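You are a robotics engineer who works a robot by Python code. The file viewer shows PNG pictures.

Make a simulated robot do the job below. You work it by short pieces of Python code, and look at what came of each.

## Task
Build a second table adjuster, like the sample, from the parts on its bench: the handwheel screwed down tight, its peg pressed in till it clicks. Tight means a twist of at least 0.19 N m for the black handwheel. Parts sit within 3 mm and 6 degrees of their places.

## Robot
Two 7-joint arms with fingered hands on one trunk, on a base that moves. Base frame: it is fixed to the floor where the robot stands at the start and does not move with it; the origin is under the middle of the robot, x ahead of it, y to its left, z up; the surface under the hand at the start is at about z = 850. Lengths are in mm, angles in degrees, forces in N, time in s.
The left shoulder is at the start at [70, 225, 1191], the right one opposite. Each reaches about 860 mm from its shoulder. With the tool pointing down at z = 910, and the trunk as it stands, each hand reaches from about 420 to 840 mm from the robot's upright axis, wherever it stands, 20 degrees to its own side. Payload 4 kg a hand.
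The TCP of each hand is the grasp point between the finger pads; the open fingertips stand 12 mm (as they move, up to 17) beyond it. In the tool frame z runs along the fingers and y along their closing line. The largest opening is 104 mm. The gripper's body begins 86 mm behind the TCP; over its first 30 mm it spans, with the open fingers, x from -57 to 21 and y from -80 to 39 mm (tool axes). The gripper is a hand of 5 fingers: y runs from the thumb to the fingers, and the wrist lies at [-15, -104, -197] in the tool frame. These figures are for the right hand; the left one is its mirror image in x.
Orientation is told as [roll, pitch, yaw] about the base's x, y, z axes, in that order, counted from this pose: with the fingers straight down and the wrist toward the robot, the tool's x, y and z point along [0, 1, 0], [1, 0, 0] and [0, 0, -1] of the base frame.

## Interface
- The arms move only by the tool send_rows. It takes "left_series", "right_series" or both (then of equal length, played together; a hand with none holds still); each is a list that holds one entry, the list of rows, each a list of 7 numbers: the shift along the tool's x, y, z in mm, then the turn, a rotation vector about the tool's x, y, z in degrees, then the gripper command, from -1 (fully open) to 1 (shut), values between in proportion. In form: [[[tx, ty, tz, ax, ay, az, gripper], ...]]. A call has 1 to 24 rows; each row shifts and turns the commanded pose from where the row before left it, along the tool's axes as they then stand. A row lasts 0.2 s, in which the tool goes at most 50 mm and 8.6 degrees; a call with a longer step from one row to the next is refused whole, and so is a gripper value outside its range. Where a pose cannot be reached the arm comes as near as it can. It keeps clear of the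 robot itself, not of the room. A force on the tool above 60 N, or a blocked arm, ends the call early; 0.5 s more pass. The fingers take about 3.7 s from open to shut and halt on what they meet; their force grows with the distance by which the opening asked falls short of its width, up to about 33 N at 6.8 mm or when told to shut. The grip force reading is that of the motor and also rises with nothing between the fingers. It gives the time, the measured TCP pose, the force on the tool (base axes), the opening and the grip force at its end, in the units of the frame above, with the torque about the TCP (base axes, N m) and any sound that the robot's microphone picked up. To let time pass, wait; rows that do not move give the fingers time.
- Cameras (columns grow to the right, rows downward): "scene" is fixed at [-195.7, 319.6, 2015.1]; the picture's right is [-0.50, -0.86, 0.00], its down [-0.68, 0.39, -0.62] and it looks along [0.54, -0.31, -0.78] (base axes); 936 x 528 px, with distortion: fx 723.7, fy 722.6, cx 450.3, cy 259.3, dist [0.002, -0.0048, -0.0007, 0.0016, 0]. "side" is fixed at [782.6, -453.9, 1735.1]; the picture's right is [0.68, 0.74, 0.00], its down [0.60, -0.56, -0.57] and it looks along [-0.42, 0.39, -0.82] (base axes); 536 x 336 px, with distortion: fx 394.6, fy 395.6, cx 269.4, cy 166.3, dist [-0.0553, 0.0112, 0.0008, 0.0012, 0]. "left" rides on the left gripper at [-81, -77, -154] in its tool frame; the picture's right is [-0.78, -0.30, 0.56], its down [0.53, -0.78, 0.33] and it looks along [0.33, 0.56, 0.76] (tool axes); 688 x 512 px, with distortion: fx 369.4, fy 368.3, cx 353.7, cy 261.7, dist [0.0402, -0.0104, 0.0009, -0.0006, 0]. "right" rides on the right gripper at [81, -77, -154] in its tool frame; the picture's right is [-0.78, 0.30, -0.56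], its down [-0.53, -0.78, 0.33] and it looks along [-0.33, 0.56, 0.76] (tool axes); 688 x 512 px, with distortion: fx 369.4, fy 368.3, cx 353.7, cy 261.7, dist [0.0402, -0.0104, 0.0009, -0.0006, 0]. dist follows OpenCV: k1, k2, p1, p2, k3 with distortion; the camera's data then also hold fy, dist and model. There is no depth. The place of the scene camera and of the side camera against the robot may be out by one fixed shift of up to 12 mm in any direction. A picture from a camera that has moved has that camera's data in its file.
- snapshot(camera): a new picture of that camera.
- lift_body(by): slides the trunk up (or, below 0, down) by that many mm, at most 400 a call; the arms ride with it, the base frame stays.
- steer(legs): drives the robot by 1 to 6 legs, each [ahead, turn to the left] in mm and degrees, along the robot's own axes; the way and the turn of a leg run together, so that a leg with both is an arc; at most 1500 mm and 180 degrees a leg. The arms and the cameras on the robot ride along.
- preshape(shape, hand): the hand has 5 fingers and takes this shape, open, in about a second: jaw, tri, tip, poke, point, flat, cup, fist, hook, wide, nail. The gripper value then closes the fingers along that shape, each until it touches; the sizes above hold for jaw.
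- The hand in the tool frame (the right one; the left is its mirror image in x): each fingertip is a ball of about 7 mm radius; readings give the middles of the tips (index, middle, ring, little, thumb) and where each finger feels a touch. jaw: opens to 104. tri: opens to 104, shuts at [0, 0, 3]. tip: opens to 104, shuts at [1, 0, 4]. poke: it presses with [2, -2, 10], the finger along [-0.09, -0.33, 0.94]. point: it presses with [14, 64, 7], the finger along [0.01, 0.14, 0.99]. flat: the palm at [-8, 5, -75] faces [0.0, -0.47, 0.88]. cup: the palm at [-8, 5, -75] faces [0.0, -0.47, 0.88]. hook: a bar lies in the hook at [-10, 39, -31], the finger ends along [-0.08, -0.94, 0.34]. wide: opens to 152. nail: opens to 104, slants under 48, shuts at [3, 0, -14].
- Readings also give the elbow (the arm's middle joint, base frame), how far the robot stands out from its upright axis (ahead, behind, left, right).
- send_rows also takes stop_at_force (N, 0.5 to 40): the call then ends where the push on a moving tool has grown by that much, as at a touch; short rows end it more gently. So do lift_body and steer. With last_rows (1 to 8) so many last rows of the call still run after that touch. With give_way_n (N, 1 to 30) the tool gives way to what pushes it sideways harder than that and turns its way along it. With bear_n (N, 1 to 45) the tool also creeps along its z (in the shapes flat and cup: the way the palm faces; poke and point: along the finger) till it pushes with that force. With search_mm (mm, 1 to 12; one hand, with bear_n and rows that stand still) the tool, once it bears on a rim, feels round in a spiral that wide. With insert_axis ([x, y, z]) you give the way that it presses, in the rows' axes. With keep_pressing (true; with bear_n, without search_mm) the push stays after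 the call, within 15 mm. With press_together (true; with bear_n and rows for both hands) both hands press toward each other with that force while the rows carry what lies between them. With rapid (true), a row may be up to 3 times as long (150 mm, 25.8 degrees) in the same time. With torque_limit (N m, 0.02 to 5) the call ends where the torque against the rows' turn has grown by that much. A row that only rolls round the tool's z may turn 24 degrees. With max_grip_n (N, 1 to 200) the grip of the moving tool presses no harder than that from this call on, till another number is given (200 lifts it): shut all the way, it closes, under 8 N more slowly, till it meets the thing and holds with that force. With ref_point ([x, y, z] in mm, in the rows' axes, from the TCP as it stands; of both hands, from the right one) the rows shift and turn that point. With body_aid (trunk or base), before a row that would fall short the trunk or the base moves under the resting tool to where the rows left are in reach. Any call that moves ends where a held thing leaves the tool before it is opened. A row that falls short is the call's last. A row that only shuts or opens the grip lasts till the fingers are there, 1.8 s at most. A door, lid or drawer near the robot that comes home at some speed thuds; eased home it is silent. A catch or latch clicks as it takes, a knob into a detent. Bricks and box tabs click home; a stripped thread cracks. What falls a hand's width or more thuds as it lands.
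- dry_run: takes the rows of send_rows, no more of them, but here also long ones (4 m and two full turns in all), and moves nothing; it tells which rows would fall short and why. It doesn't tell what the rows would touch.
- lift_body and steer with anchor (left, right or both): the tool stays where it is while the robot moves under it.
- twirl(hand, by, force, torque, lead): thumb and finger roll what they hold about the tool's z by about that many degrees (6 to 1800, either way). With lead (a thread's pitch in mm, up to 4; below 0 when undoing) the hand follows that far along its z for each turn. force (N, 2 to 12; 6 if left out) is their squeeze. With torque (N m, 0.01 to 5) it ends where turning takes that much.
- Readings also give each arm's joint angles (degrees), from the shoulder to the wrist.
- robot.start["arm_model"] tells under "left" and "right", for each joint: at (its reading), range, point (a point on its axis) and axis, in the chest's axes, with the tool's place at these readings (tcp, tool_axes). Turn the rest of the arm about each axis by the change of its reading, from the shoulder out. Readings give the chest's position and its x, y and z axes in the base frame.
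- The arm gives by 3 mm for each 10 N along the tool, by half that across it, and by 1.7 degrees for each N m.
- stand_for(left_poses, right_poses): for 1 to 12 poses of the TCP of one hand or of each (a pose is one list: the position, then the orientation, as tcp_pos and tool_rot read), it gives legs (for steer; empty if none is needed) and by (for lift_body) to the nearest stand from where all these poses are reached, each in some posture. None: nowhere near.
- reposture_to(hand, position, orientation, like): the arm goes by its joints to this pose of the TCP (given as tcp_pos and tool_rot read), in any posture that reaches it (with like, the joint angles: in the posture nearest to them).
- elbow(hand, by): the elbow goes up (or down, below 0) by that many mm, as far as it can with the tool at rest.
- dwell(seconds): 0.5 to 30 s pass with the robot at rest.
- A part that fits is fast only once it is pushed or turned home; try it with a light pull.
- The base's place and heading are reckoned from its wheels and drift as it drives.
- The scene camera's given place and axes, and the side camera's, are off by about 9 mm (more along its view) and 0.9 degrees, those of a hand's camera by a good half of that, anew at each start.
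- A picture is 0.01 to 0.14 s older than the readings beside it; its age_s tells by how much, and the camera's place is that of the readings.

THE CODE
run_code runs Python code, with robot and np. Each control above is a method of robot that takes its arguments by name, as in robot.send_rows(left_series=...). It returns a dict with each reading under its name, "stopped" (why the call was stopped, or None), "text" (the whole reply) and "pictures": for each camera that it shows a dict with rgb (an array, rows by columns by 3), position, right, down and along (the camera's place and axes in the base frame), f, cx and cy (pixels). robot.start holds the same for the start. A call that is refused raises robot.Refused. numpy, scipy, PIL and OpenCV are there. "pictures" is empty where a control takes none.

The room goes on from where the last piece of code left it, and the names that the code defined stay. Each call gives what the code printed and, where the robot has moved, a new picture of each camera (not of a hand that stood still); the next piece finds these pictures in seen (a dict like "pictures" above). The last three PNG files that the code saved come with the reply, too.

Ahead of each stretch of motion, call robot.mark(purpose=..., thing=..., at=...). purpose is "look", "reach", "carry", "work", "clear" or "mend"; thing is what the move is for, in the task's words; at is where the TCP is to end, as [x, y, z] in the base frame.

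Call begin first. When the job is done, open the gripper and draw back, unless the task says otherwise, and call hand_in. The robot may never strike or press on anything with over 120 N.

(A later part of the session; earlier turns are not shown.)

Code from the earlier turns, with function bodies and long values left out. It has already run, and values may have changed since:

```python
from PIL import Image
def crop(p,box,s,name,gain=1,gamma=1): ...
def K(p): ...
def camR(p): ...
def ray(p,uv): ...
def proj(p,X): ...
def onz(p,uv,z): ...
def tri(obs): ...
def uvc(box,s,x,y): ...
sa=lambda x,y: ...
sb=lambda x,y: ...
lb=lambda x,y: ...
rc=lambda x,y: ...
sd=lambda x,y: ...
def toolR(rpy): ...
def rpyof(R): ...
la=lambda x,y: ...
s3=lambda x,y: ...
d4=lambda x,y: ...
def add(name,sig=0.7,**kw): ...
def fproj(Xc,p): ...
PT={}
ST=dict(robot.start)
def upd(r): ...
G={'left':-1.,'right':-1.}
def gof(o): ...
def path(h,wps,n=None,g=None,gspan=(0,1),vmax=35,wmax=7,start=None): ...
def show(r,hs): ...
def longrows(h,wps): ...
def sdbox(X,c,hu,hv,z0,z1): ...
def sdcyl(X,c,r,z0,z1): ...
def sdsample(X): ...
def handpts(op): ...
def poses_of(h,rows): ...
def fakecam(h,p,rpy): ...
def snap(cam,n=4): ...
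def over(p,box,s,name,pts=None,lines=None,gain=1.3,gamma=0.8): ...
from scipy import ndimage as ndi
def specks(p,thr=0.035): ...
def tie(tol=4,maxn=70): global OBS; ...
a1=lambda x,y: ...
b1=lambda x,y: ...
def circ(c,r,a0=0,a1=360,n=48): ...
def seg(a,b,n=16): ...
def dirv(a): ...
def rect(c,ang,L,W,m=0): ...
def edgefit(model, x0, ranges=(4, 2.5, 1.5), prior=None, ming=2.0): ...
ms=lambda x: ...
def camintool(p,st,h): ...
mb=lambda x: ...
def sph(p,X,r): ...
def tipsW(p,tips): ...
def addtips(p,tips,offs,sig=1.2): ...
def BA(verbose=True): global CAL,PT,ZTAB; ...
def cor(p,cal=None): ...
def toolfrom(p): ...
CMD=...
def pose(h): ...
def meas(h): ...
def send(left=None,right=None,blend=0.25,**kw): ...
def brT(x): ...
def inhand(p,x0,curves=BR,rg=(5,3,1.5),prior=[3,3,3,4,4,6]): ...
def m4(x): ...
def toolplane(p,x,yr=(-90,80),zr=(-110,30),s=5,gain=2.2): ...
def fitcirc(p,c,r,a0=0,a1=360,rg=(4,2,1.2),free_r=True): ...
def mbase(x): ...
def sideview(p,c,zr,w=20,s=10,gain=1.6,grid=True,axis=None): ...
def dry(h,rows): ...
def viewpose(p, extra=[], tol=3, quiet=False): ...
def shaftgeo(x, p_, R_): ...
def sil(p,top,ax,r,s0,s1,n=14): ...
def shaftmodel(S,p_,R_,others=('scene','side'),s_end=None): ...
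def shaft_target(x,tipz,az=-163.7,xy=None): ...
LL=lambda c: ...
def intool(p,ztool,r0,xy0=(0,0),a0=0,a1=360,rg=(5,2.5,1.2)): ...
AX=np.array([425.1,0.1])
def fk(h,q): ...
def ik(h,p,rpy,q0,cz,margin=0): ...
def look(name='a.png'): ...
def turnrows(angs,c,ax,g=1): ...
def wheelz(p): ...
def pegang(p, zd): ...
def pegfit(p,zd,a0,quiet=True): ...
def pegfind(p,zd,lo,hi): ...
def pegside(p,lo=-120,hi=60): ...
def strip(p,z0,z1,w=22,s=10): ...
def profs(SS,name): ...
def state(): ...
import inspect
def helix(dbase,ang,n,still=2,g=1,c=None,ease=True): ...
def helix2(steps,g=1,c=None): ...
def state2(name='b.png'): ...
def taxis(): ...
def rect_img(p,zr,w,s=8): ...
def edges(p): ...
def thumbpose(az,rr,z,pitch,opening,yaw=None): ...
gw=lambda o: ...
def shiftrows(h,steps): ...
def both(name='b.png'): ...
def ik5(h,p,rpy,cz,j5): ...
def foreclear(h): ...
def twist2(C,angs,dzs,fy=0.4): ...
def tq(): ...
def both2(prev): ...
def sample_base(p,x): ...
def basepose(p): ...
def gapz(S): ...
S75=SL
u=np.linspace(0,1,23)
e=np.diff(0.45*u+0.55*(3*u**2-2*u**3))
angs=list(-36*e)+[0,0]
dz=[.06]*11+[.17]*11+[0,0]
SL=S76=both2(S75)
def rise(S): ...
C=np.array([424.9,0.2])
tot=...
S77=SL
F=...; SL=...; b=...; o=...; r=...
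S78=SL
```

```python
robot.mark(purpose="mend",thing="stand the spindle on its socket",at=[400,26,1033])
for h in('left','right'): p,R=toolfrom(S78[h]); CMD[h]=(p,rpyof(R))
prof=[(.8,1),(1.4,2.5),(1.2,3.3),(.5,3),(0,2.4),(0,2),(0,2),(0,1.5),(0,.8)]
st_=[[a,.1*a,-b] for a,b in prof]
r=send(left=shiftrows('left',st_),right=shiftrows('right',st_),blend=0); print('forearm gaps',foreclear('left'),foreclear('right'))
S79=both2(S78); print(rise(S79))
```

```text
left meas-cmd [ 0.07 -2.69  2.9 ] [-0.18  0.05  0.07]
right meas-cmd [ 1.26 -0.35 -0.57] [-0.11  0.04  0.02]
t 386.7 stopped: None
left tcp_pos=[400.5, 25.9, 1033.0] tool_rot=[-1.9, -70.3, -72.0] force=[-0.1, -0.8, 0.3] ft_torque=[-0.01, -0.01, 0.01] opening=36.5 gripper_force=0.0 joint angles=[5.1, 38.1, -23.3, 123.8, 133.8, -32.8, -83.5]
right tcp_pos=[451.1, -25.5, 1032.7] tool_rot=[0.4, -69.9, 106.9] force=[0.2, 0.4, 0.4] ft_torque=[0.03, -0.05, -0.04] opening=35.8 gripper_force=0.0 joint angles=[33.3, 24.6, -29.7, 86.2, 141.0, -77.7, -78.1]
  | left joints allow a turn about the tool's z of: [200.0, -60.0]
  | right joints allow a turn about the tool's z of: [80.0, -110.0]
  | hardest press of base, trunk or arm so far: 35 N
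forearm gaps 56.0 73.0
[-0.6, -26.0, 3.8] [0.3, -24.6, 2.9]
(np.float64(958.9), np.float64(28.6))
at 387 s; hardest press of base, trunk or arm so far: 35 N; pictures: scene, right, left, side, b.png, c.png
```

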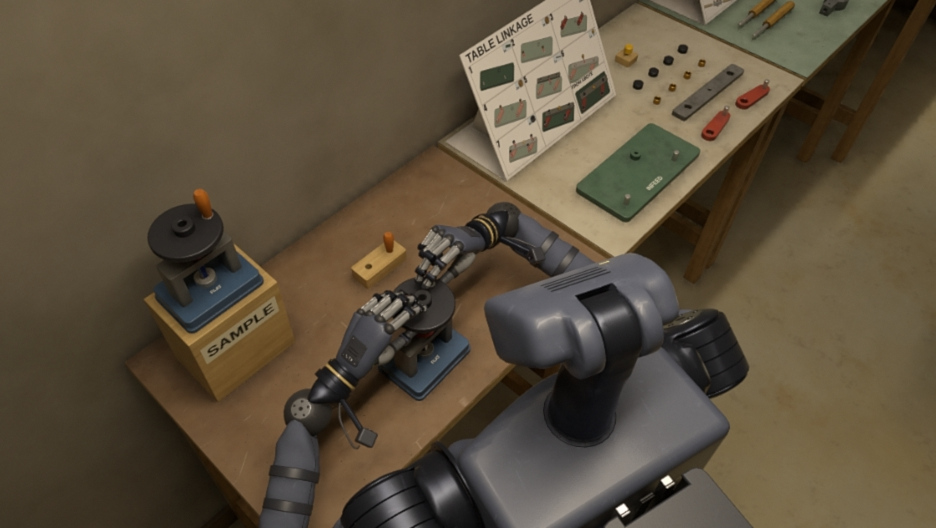

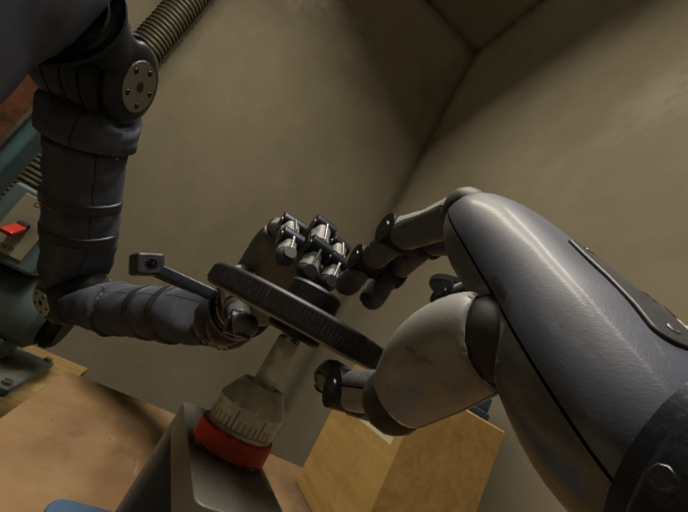

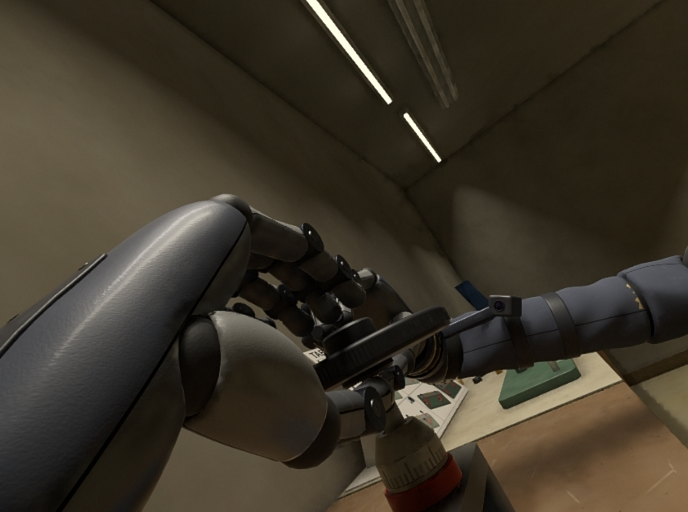

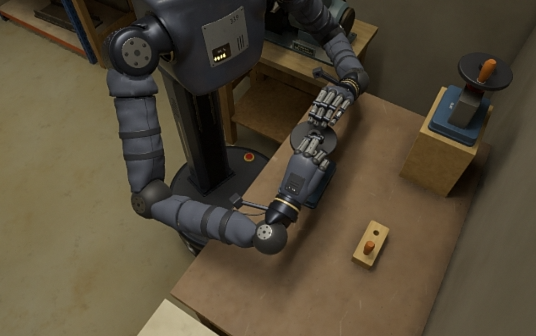

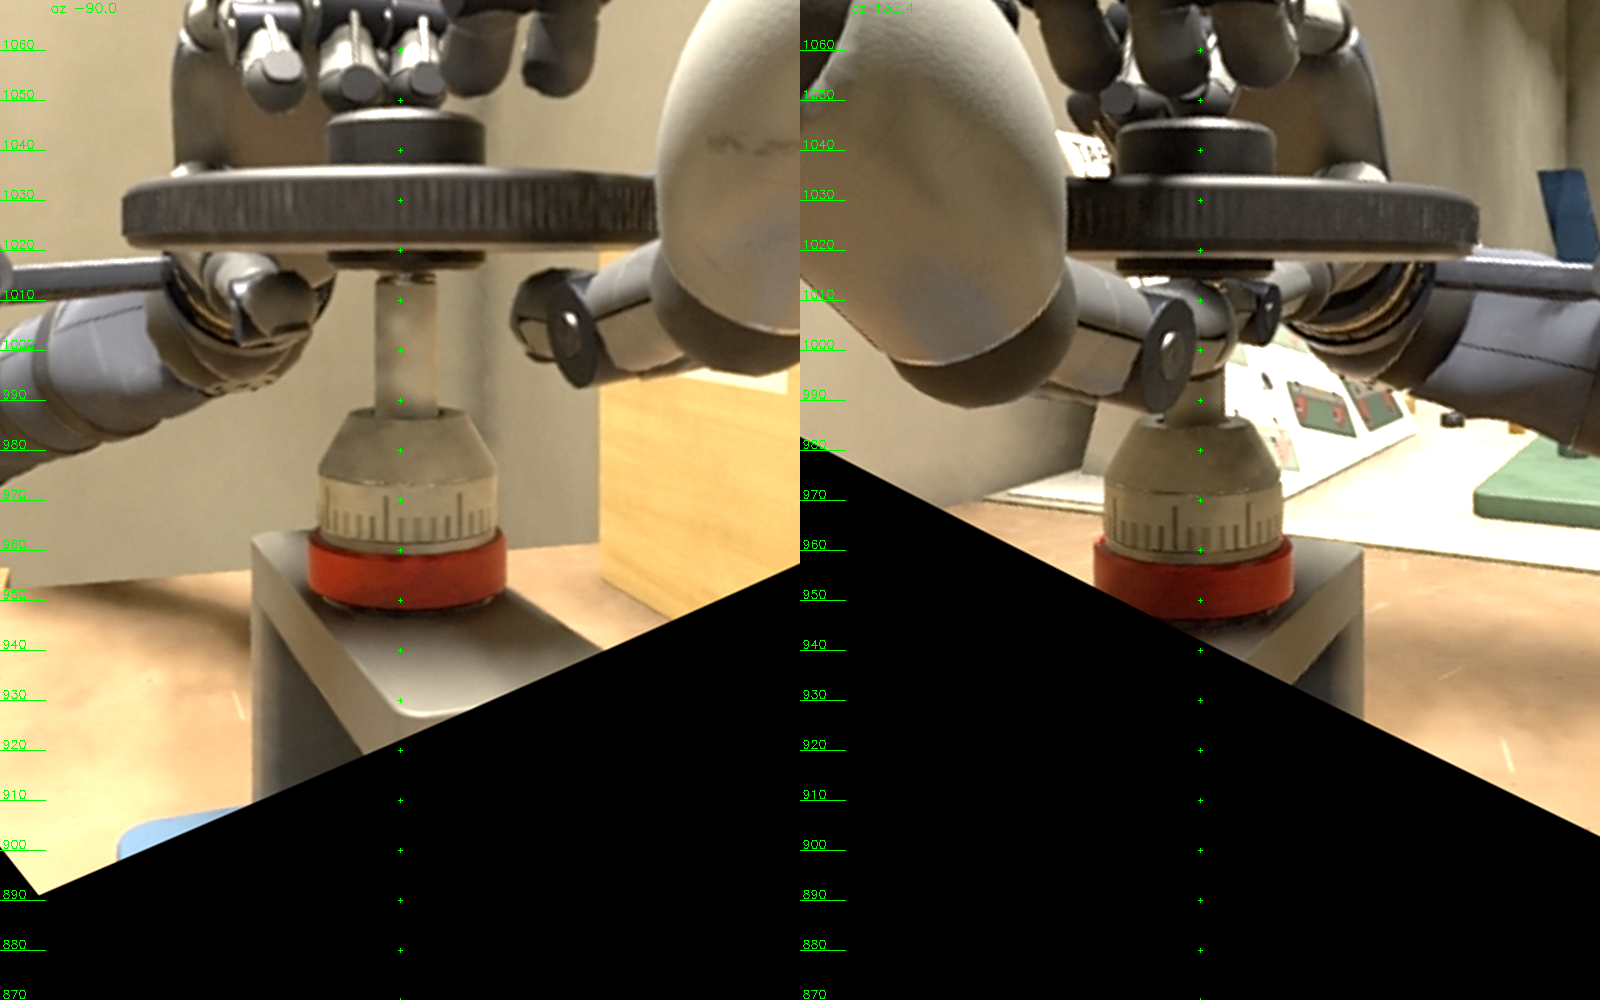

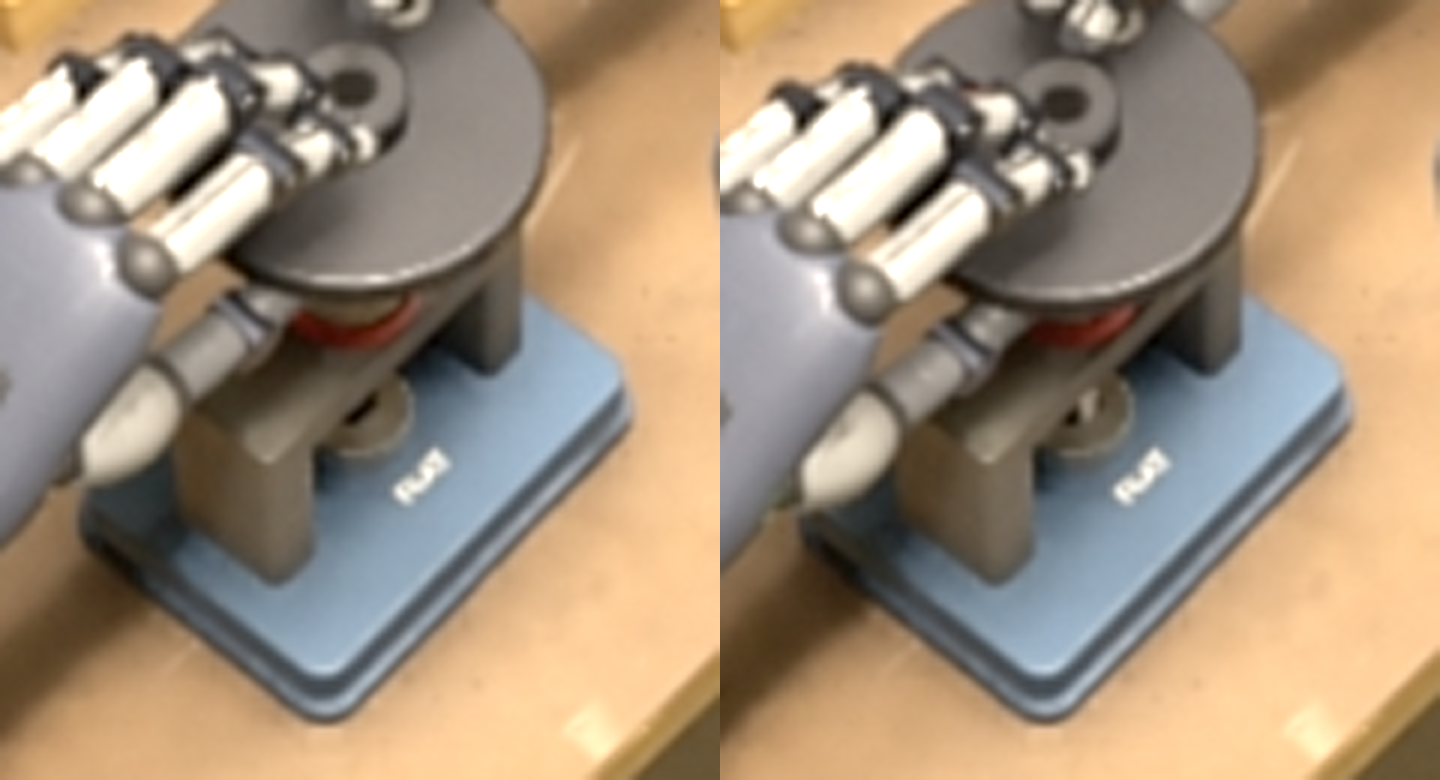

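```python
for h in('left','right'): p,R=toolfrom(S79[h]); CMD[h]=((p+CMD[h][0]+meas(h)[0]-[0,0,1])/3,rpyof(R)); print(CMD[h])
WL=[[390,59,1032,-1.5,-68,-72],[394,62,1072,0,-48,-72],[415,24,1086,0,-18,-71],[425.8,0,1071,0,0,-70]]
WR=[[461,-58,1032,0,-69,106],[450,-115,1000,0,-54,85],[416,-157,918,0,-32,50]]
rl=path('left',WL,n=20,g=gw(60),gspan=(.45,1),vmax=14); rr_=path('right',WR,n=20,vmax=14)
print(np.abs(np.array(rl)).max(0),np.abs(np.array(rr_)).max(0))
for h,rows in(('left',rl),('right',rr_)):
    for pp,RR,_ in poses_of(h,rows)[1::2]:
        th=pp+RR@np.array([0,-27,3]); k=ik5(h,pp,rpyof(RR),1184,130); print(h,'thumb',np.linalg.norm(th[:2]-AX).round(0),th[2].round(0),k[0],k[1],'gap',k[2]-46,k[3])
print(robot.dry_run(left_series=[rl],right_series=[rr_])['text'].split('\n')[0])
```

```text
(array([ 400.51,   27.11, 1031.1 ]), array([ -1.56, -70.32, -72.25]))
(array([ 450.2,  -25.3, 1032.6]), array([  0.25, -69.95, 107.1 ]))
[ 1.6  11.92  7.89  6.36  0.53  0.21  0.53] [ 4.23 11.8   8.24  3.55  4.33  2.93  0.31]
left thumb 56.0 1005.0 [  1.  36. -17. 124. 130. -37. -80.] [ 94. 414. 914.] gap 53.0 0.0
left thumb 72.0 1005.0 [ -1.  37. -14. 125. 130. -39. -79.] [ 84. 421. 918.] gap 61.0 0.0
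left thumb 78.0 1011.0 [  1.  43. -16. 128. 130. -35. -75.] [ 94. 448. 941.] gap 85.0 0.0
left thumb 83.0 1040.0 [ 24.  64. -35. 134. 130. -20. -61.] [ 147.  517. 1049.] gap 181.0 0.0
left thumb 84.0 1056.0 [ 82.  72. -89. 135. 130. -11. -47.] [ 190.  533. 1168.] gap 257.0 0.0
left thumb 72.0 1066.0 [ 124.   60. -126.  134.  130.   -7.  -33.] [ 225.  503. 1274.] gap 301.0 0.0
left thumb 56.0 1073.0 [ 136.   46. -133.  130.  130.   -9.  -21.] [ 245.  453. 1347.] gap 336.0 0.0
left thumb 44.0 1075.0 [ 139.   37. -133.  125.  130.  -15.  -13.] [ 258.  411. 1382.] gap 360.0 0.0
left thumb 34.0 1072.0 [ 139.   30. -131.  121.  130.  -21.   -9.] [ 271.  377. 1398.] gap 370.0 0.0
left thumb 27.0 1068.0 [ 139.   26. -130.  118.  130.  -25.   -6.] [ 281.  354. 1404.] gap 374.0 0.0
right thumb 54.0 1006.0 [ 30.  16. -16.  85. 130. -86. -71.] [ 244. -313.  917.] gap 60.0 0.0
right thumb 71.0 1006.0 [ 30.  17. -14.  84. 130. -88. -70.] [ 244. -319.  919.] gap 62.0 0.0
right thumb 89.0 1003.0 [ 28.  21. -13.  87. 130. -87. -70.] [ 233. -339.  920.] gap 70.0 0.0
right thumb 110.0 992.0 [ 24.  31. -15.  95. 130. -77. -71.] [ 203. -389.  930.] gap 91.0 0.0
right thumb 130.0 977.0 [ 18.  42. -17. 105. 130. -63. -72.] [ 166. -443.  955.] gap 120.0 0.0
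right thumb 145.0 962.0 [ 14.  53. -20. 113. 130. -49. -72.] [ 136. -484.  991.] gap 139.0 0.0
right thumb 157.0 945.0 [ 11.  64. -25. 120. 130. -33. -71.] [ 116. -517. 1036.] gap 145.0 0.0
right thumb 166.0 928.0 [ 15.  74. -38. 126. 130. -17. -69.] [ 112. -538. 1087.] gap 150.0 0.0
right thumb 172.0 912.0 [ 45.  80. -76. 130. 130.  -2. -66.] [ 127. -547. 1135.] gap 153.0 0.0
right thumb 175.0 901.0 [  89.   79. -125.  133.  130.   10.  -62.] [ 151. -545. 1172.] gap 155.0 0.0
every row is in reach
at 387 s; hardest press of base, trunk or arm so far: 35 N; pictures: scene, side
```

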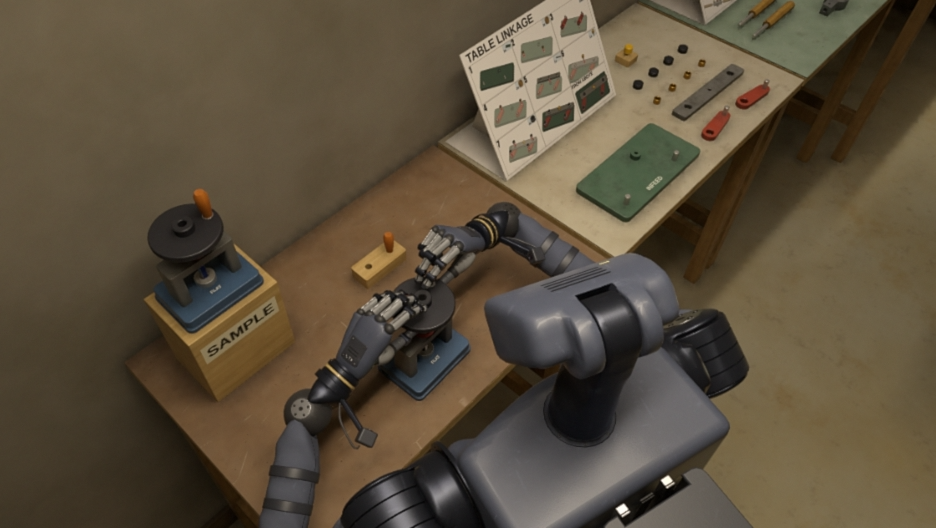

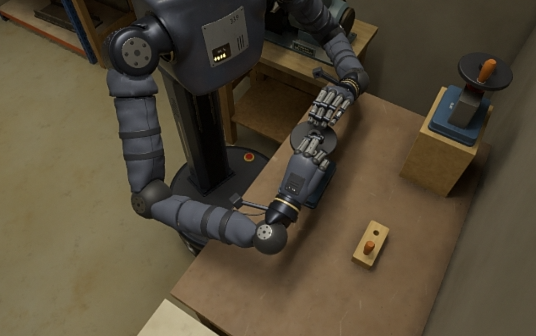

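```python
robot.mark(purpose="mend",thing="black handwheel's hub",at=[426,0,1071])
rl=path('left',WL,n=20,g=gw(85),gspan=(.45,1),vmax=14)
r=send(left=rl,right=rr_,blend=0); print('forearm gaps',foreclear('left'),foreclear('right'))
if not r['stopped']:
    r=upd(robot.preshape(shape='tri',hand='left')); G['left']=-1
S80={c:snap(c,5) for c in['left','right','side','scene']}; p_,R_=viewpose(S80['left']); pr_,Rr_=viewpose(S80['right'])
print(basepose(S80['scene']),ST['left_elbow'],ST['right_elbow'])
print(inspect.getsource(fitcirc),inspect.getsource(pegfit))
Image.fromarray(sideview(S80['right'],PT['sh2'],(860,1060),70,6,gain=2.2)).save('b.png')
```

```text
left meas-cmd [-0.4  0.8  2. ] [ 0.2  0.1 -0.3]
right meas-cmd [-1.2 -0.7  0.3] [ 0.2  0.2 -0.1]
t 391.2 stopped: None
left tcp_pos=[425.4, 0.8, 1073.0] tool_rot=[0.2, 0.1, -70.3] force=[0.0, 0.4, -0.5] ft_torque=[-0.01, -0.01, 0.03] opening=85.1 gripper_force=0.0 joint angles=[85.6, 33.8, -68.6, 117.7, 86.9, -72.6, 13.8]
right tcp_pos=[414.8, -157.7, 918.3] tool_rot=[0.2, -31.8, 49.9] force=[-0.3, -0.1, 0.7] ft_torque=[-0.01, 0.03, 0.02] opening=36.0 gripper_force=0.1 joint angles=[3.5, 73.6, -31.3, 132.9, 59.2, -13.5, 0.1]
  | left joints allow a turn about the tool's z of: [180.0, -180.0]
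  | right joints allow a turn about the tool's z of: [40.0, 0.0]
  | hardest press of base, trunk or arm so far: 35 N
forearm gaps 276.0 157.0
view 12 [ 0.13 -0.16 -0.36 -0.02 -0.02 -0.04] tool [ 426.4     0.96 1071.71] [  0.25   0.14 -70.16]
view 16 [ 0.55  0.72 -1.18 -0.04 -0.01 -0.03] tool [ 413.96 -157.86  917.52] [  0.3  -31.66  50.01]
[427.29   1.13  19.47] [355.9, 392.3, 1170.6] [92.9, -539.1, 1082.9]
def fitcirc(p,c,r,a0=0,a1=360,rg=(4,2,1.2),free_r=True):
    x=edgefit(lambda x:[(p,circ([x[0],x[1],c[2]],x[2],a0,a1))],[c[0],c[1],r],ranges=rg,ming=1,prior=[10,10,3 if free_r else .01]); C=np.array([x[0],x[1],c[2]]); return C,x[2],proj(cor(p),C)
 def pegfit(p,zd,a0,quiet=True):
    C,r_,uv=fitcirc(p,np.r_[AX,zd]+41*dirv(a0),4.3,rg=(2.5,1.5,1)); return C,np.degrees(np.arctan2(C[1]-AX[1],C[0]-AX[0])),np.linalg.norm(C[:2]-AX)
at 392 s; hardest press of base, trunk or arm so far: 35 N; pictures: scene, right, left, side, b.png
```

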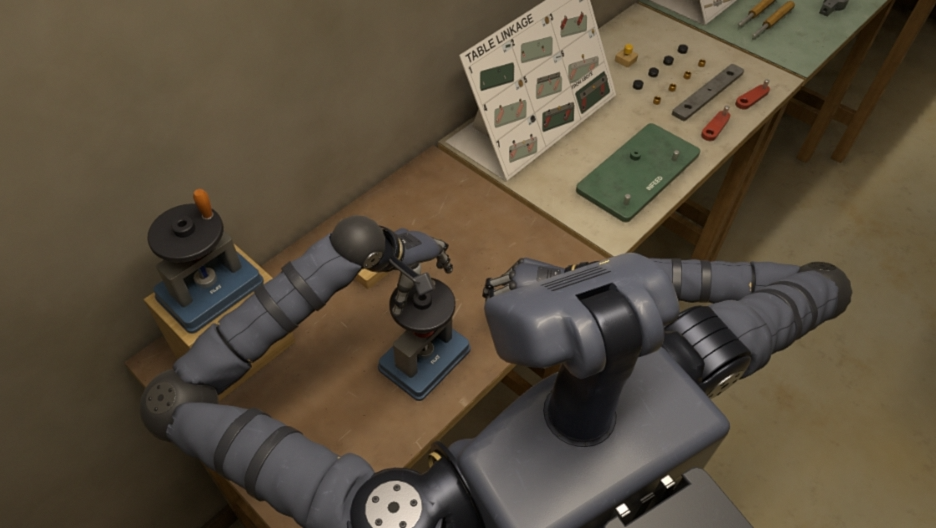

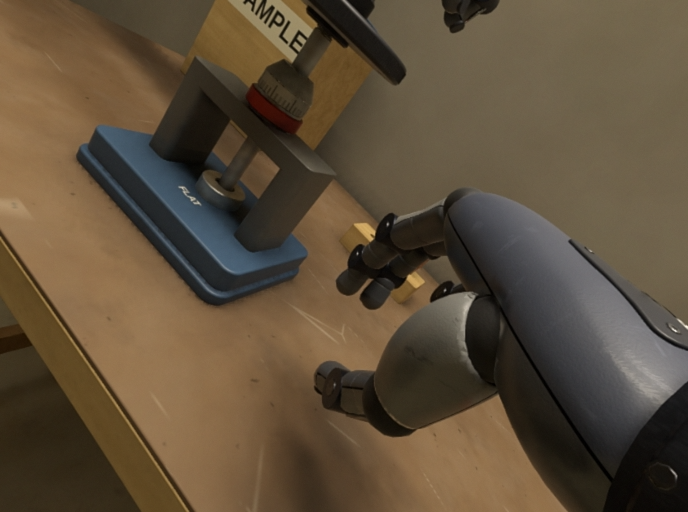

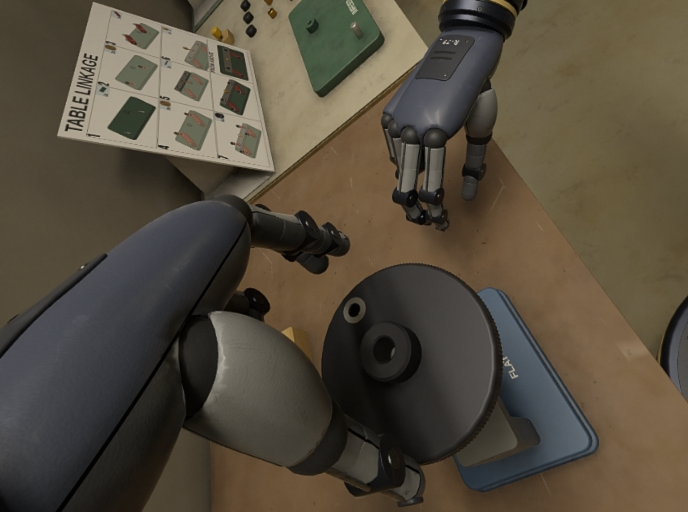

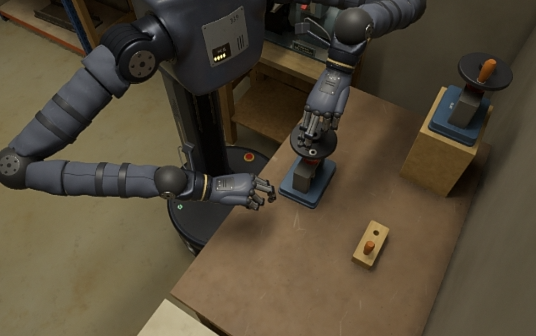

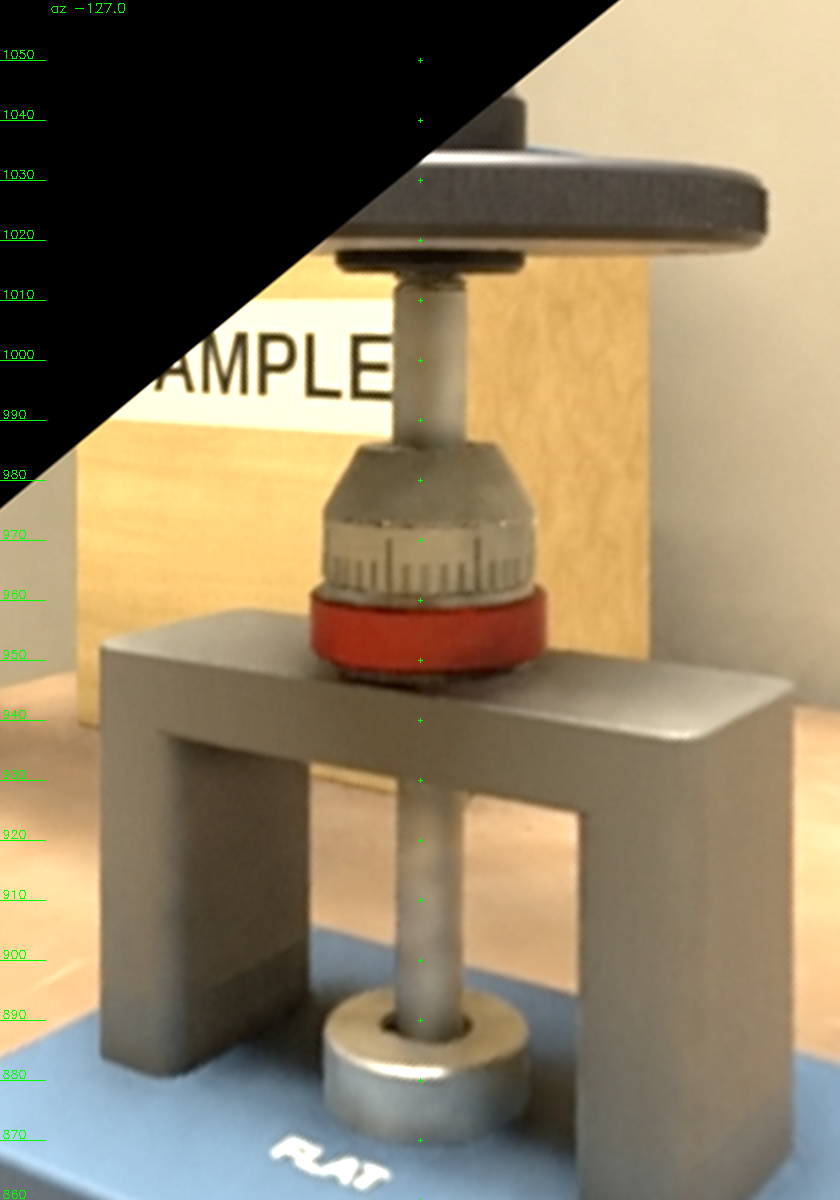

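```python
Ch,rh,_=fitcirc(S80['left'],[426.5,0,1045.6],7.0,rg=(2.5,1.5,1)); print('hub bore',Ch,rh)
Cw,rw,_=fitcirc(S80['left'],[426.5,0,1031.5],55.5,a0=-150,a1=-20,rg=(3,1.5,1),free_r=False); print('rim',Cw,rw)
AX_old=AX.copy(); AX=Ch[:2].copy()
print(pegfind(S80['left'],1032.3,-180,180))
over(S80['left'],(300,250,520,470),4,'c.png',[],[circ(Ch,rh),circ(Ch,15.7),circ(np.r_[Ch[:2],1031.5],55.5)])
```

```text
fit [425.46   0.23   6.88] mad 0.18 n 42
hub bore [ 425.46    0.23 1045.6 ] 6.8769818030087215
fit [425.02   2.1   55.5 ] mad 0.13 n 51
rim [ 425.02    2.1  1031.5 ] 55.498148325148215
fit [453.16 -30.25   4.48] mad 0.09 n 51
(array([ 453.16,  -30.25, 1032.3 ]), np.float64(-47.73971704148439), np.float64(41.1946813673462))
at 392 s; hardest press of base, trunk or arm so far: 35 N; pictures: c.png
```

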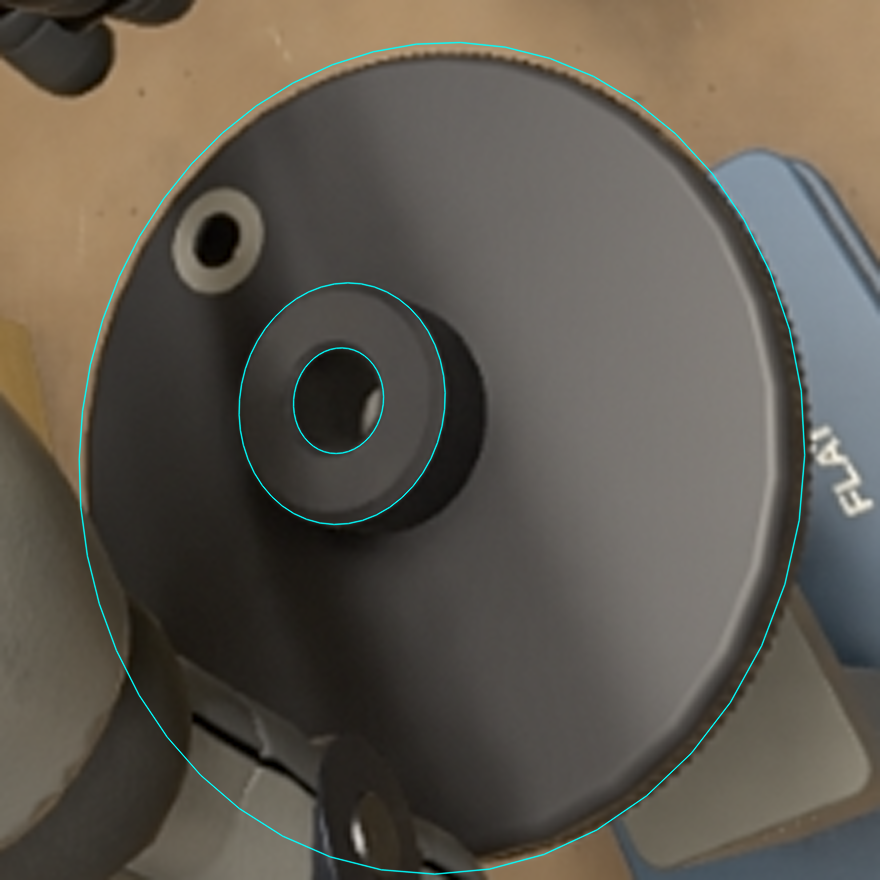

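```python
robot.mark(purpose="mend",thing="turn the spindle's flat to the mark",at=[426,0,1047])
AX=np.array([426.2,0.1]); CMD['left']=(p_,rpyof(R_))
Rg=toolR([0,0,-70]); tgt=np.r_[AX,1044.0]-Rg@np.array([0.6,-1.2,0])
rows=path('left',[[*tgt,0,0,-70]],n=11,g=gof(44),gspan=(0,.8))
rows+=[[0,0,0,0,0,0,1.]]*2
r=send(left=rows,max_grip_n=20,blend=0)
S81={c:snap(c,3) for c in['left']}; p_,R_=viewpose(S81['left'])
ok=sum(1 for t in str(r['text']).split('left_touch:')[1].split('\n')[0].split('[')[2:])>=3 if 'left_touch' in r['text'] else False
if ok and not r['stopped']:
    u=np.linspace(0,1,13); e=np.diff(0.45*u+0.55*(3*u**2-2*u**3))
    steps=[(0,0,2,0),(0,0,2.5,0)]+[(0,0,1.5*k,-58*k) for k in e]
    r=send(left=helix2(steps))
def state3(zd):
    S={c:snap(c,4) for c in['left','right']}; p,R=viewpose(S['left']); viewpose(S['right'],quiet=True)
    try: print('peg',pegfind(S['left'],zd if zd else p[2]-12.3,-180,180)[1:])
    except Exception as e: print(e)
    Image.fromarray(sideview(S['right'],PT['sh2'],(860,1050),70,6,gain=2.2)).save('b.png'); return S,p,R
S82,p_,R_=state3(None)
```

```text
left meas-cmd [ 0.35 -1.07  0.9 ] [-0.4 -0.2  0.3]
t 396.0 stopped: None
left tcp_pos=[426.4, -2.3, 1044.9] tool_rot=[-0.4, -0.2, -69.7] force=[0.7, 0.3, -0.8] ft_torque=[0.0, 0.0, 0.02] opening=23.7 gripper_force=14.0 joint angles=[82.3, 34.3, -70.3, 118.8, 83.0, -70.2, 14.3]
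  | left_mean force: [-0.09, -0.06, -0.1]
  | left_touch: [[-6.9, 12.3, 3.7], [7.2, 14.4, 3.5], -, -, [0.7, -16.9, 2.5]]
  | right_mean force: [0.03, -0.2, 0.05]
  | left joints allow a turn about the tool's z of: [180.0, -180.0]
  | hardest press of base, trunk or arm so far: 35 N
view 10 [-0.2   0.26  0.03 -0.03  0.01  0.02] tool [ 425.83   -1.36 1043.51] [ -0.13  -0.15 -69.69]
left meas-cmd [ 1.05 -1.52 -0.9 ] [-0.36  0.38  0.1 ]
t 399.3 stopped: None
left tcp_pos=[428.5, -2.4, 1049.1] tool_rot=[-0.3, 0.2, -11.9] force=[-0.2, -0.8, -5.0] ft_torque=[0.02, -0.03, 0.04] opening=20.3 gripper_force=20.1 joint angles=[89.5, 22.7, -76.4, 125.8, 60.1, -99.7, 84.9]
  | left_touch: [[-7.0, 12.4, 4.5], [7.3, 13.7, 3.6], -, -, [0.4, -17.4, 2.7]]
  | left joints allow a turn about the tool's z of: [240.0, -120.0]
  | hardest press of base, trunk or arm so far: 35 N
view 25 [ 0.56 -0.35  0.62  0.01  0.04  0.03] tool [ 427.31   -2.18 1049.52] [ -0.17   0.28 -11.94]
fit [466.01   0.52   3.55] mad 0.22 n 36
peg (np.float64(0.6042796595754288), np.float64(39.80974148145303))
at 399 s; hardest press of base, trunk or arm so far: 35 N; pictures: scene, left, side, b.png
```

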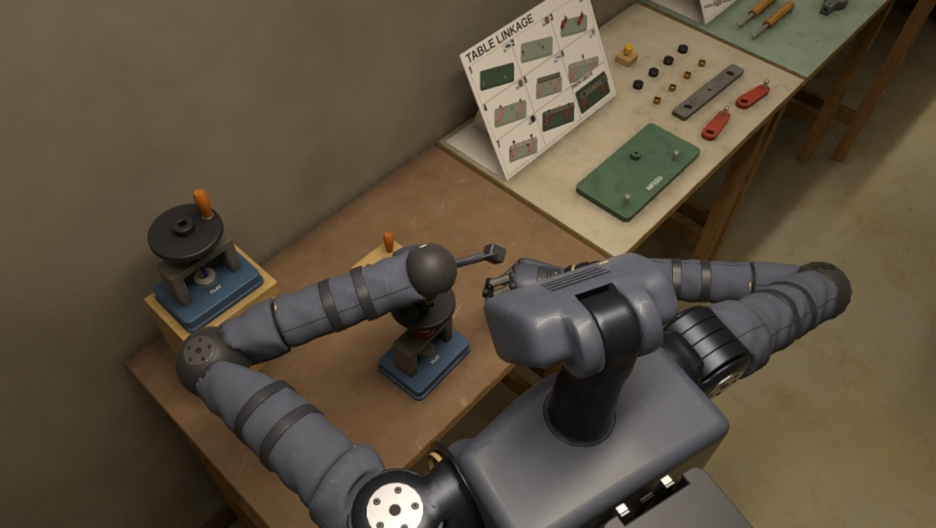

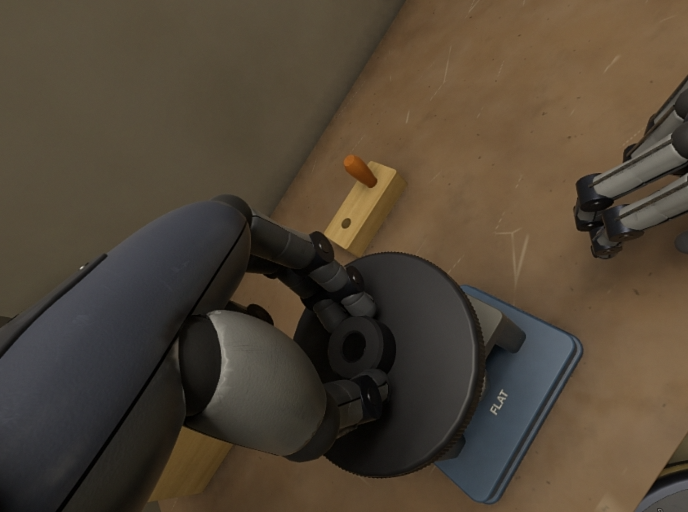

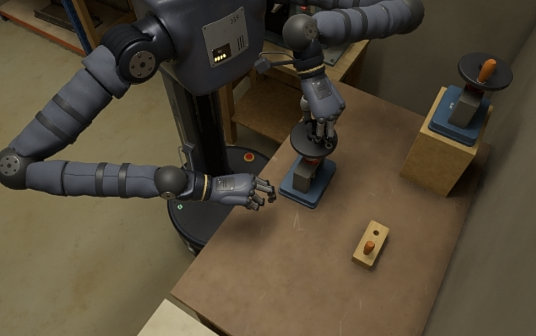

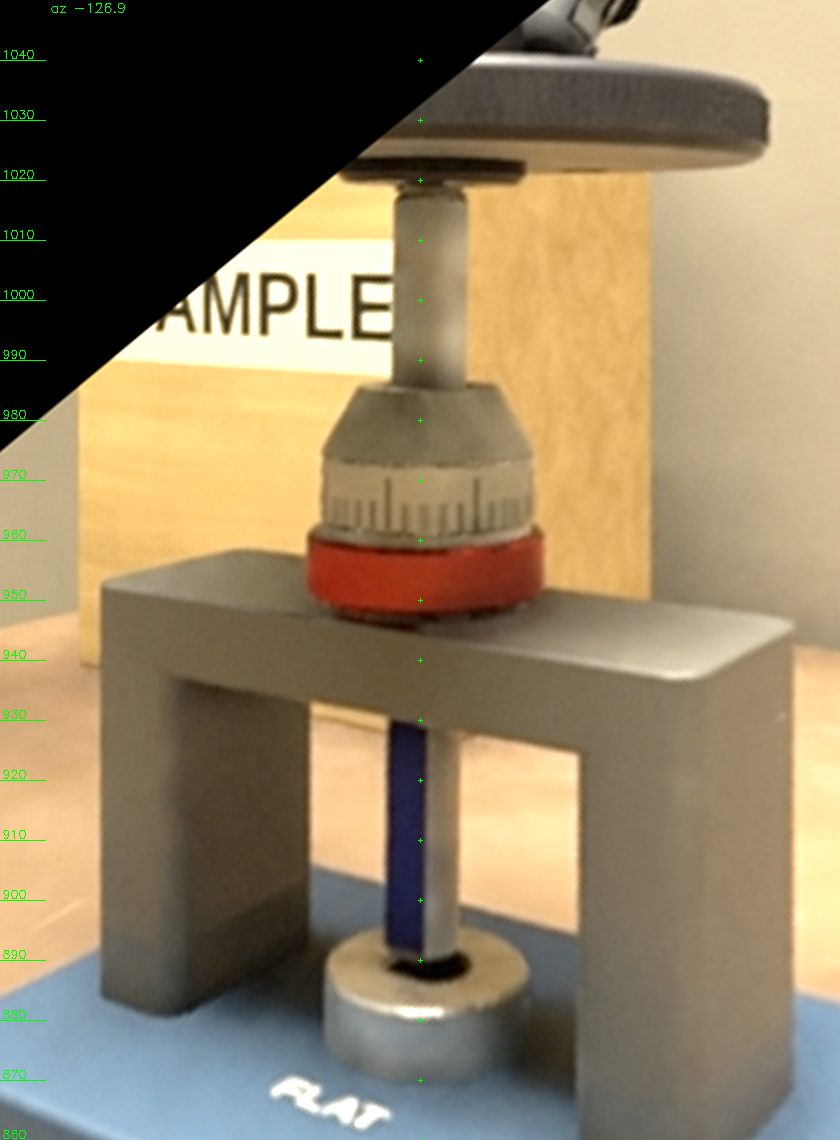

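```python
robot.mark(purpose="mend",thing="spindle back into its socket",at=[427,0,1013])
steps=[(0,1.0,-.5,0),(0,.8,-1.5,0),(0,0,-2,0),(0,0,-2,0),(0,0,-3,0)]+[(0,0,-4.8,0)]*4+[(0,0,-3.5,0),(0,0,-2.5,0),(0,0,-2,0),(0,0,-2,0),(0,0,-1.5,0),(0,0,0,0),(0,0,0,0)]
r=send(left=helix2(steps),stop_at_force=9)
S83,p_,R_=state3(1002)
def flat(p,hd=19.4):
    a=strip(p,897,917,12); u=np.arange(-12,12,.1)
    def e(f,lo,hi,sg):
        pr=ndi.gaussian_filter1d(f,3,order=1)*sg; i0,i1=int((lo+12)*10),int((hi+12)*10); k=i0+pr[i0:i1].argmax(); return -12+.1*(k+.5*(pr[k-1]-pr[k+1])/(pr[k-1]-2*pr[k]+pr[k+1]))
    R=a[:,0]; ur=e(R,5,10,1); ul=e(R,ur-13.5,ur-9,-1); un=e(R,ul+.3,ur-2.5,1)
    q=cor(p); az=np.degrees(np.arctan2(*(q['position'][:2]-AX)[::-1])); off=az-(hd-180)
    return dict(ul=round(ul,2),un=round(un,2),ur=round(ur,2),width=round(ur-ul,2),blue=round(un-ul,2),theta=round(41.4-off-np.degrees(np.arcsin(np.clip((un-(ur-6))/6,-1,1))),1))
print(flat(S80['right']),flat(S82['right']),flat(S83['right']),sep='\n'); print(edges(S83['right']))
```

```text
left meas-cmd [-0.08 -1.78  7.32] [-0.27  0.29 -0.02]
t 402.9 stopped: stopped in row 15 (left hand): the force on the tool changed by as much as was asked; the commanded pose now lies on the row's line, as far along as the tool got
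left tcp_pos=[427.9, -1.2, 1017.4] tool_rot=[-0.3, 0.2, -12.0] force=[0.2, -0.5, -1.1] ft_torque=[-0.03, 0.01, -0.01] opening=20.6 gripper_force=19.9 joint angles=[86.7, 23.8, -80.5, 127.0, 55.3, -97.1, 86.0]
  | left_touch: [[-5.8, 12.3, 4.3], [7.1, 13.4, 3.6], -, -, [-0.7, -17.4, 3.3]]
  | left joints allow a turn about the tool's z of: [240.0, -120.0]
  | hardest press of base, trunk or arm so far: 35 N
  | stopped in row 15 (left hand): the force on the tool changed by as much as was asked; the commanded pose now lies on the row's line, as far along as the tool got
view 27 [ 0.03 -0.72 -0.71  0.04  0.06 -0.03] tool [ 427.65   -0.1  1015.86] [ -0.11   0.26 -12.01]
fit [466.87   2.27   3.46] mad 0.26 n 27
peg (np.float64(3.057641349310688), np.float64(40.72950051563986))
{'ul': np.float64(-4.19), 'un': np.float64(-1.53), 'ur': np.float64(7.05), 'width': np.float64(11.24), 'blue': np.float64(2.66), 'theta': np.float64(33.5)}
{'ul': np.float64(-5.77), 'un': np.float64(0.8), 'ur': np.float64(6.46), 'width': np.float64(12.23), 'blue': np.float64(6.57), 'theta': np.float64(4.7)}
{'ul': np.float64(-5.31), 'un': np.float64(1.39), 'ur': np.float64(6.87), 'width': np.float64(12.18), 'blue': np.float64(6.7), 'theta': np.float64(3.1)}
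[989.09 999.88 988.62 959.02]
at 403 s; hardest press of base, trunk or arm so far: 35 N; pictures: scene, left, side, b.png
```

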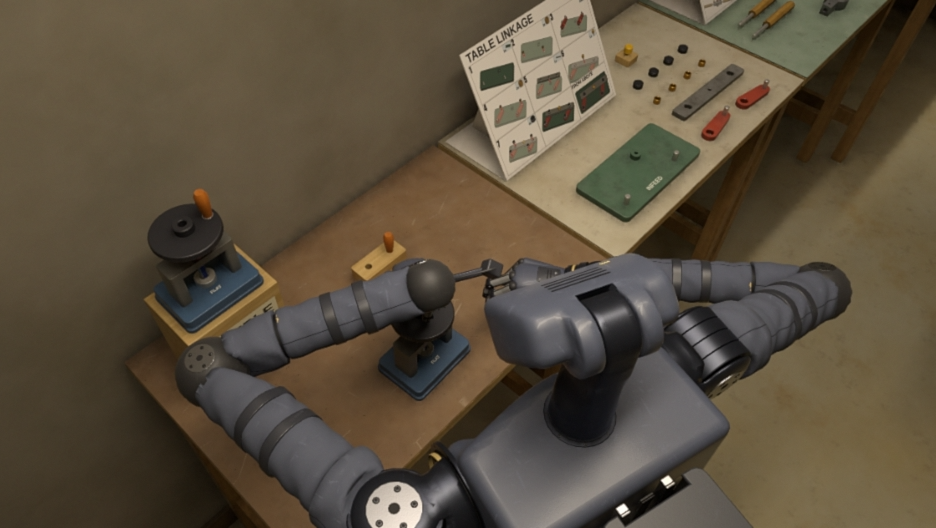

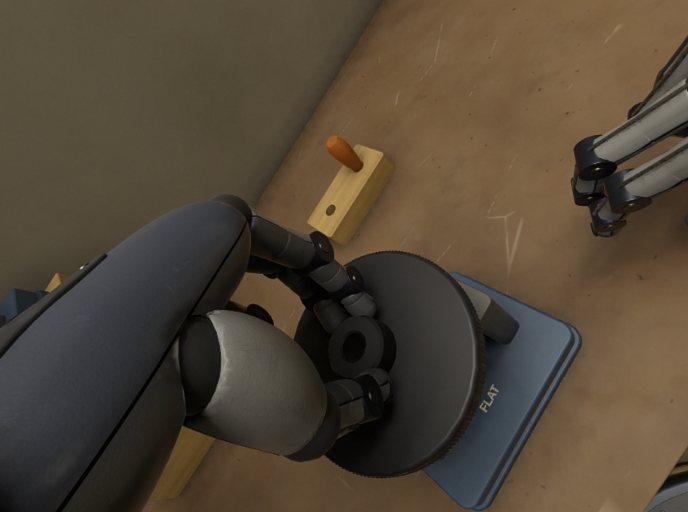

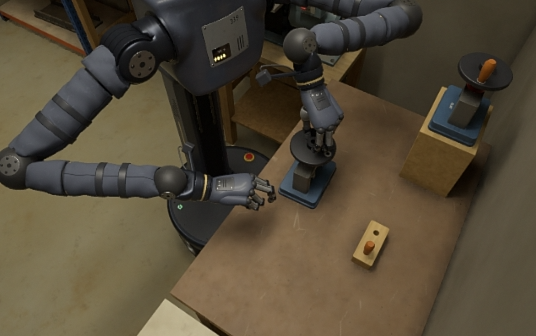

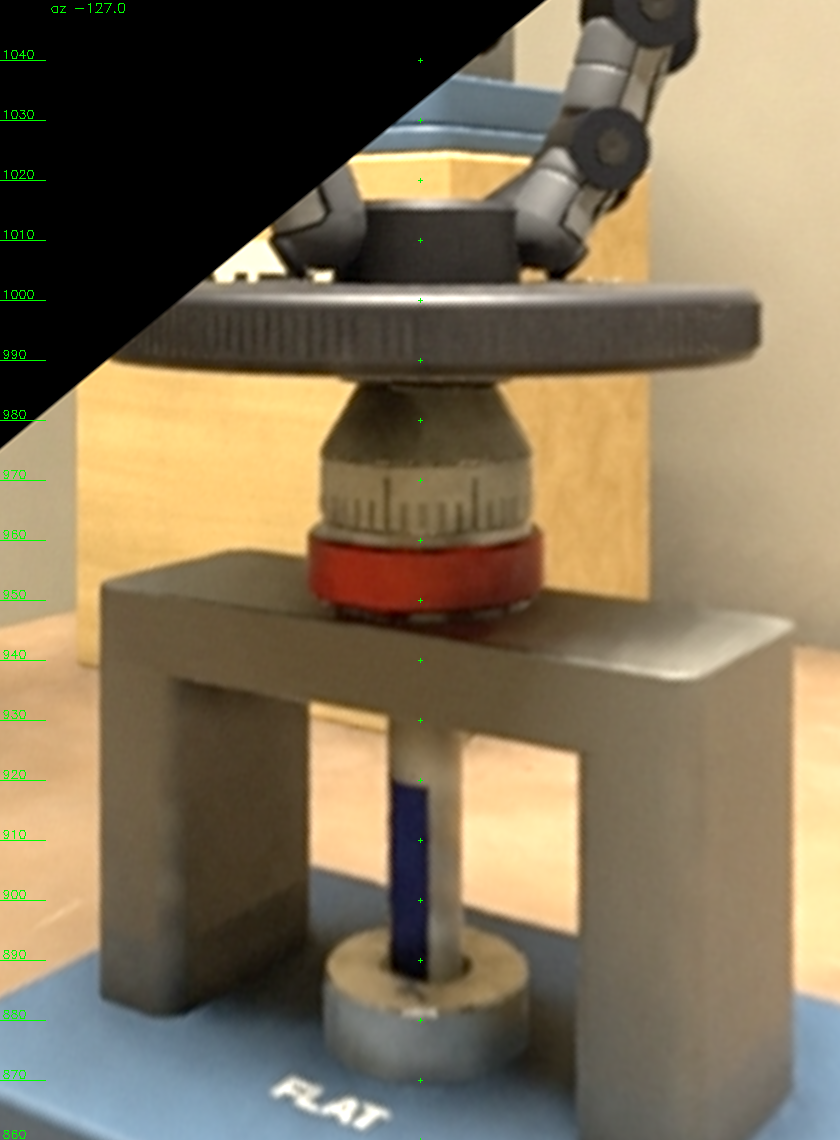

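```python
robot.mark(purpose="work",thing="black handwheel",at=[427,0,1015])
AX=np.array([426.3,0.6]); cw=[0.3,-1.2,3]
steps=[(0,0,-1.5,1.5),(0,0,-1.5,4.5),(0,0,-.5,6),(0,0,0,5.5),(0,0,0,4),(0,0,0,3),(0,0,0,2.5),(0,0,0,2)]
r=send(left=helix2(steps,c=cw),torque_limit=0.09,max_grip_n=24)
S84,p_,R_=state3(1002); print(flat(S84['right']))
```

```text
left meas-cmd [-0.1   0.29  3.4 ] [-0.15 -0.22  1.9 ]
t 405.0 stopped: stopped in row 8 (left hand): the torque grew by the amount asked; the commanded pose is now the measured one
left tcp_pos=[427.4, -1.4, 1017.3] tool_rot=[-0.4, -0.1, -39.1] force=[-1.5, 0.7, -2.3] ft_torque=[0.02, -0.02, 0.08] opening=19.9 gripper_force=24.3 joint angles=[84.4, 32.0, -78.0, 126.6, 61.4, -78.2, 55.8]
  | left_touch: [[-6.5, 12.6, 4.2], [7.4, 14.4, 2.2], -, -, [-2.4, -16.9, 2.8]]
  | left joints allow a turn about the tool's z of: [210.0, -120.0]
  | hardest press of base, trunk or arm so far: 35 N
  | stopped in row 8 (left hand): the torque grew by the amount asked; the commanded pose is now the measured one
view 25 [0.23 0.45 1.19 0.06 0.02 0.2 ] tool [ 427.58   -0.73 1015.86] [ -0.24   0.02 -39.12]
fit [463.38 -16.79   4.  ] mad 0.17 n 30
peg (np.float64(-25.128849405513378), np.float64(40.95595685552794))
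{'ul': np.float64(-4.86), 'un': np.float64(-0.62), 'ur': np.float64(7.4), 'width': np.float64(12.26), 'blue': np.float64(4.24), 'theta': np.float64(27.8)}
at 405 s; hardest press of base, trunk or arm so far: 35 N; pictures: scene, left, side, b.png
```

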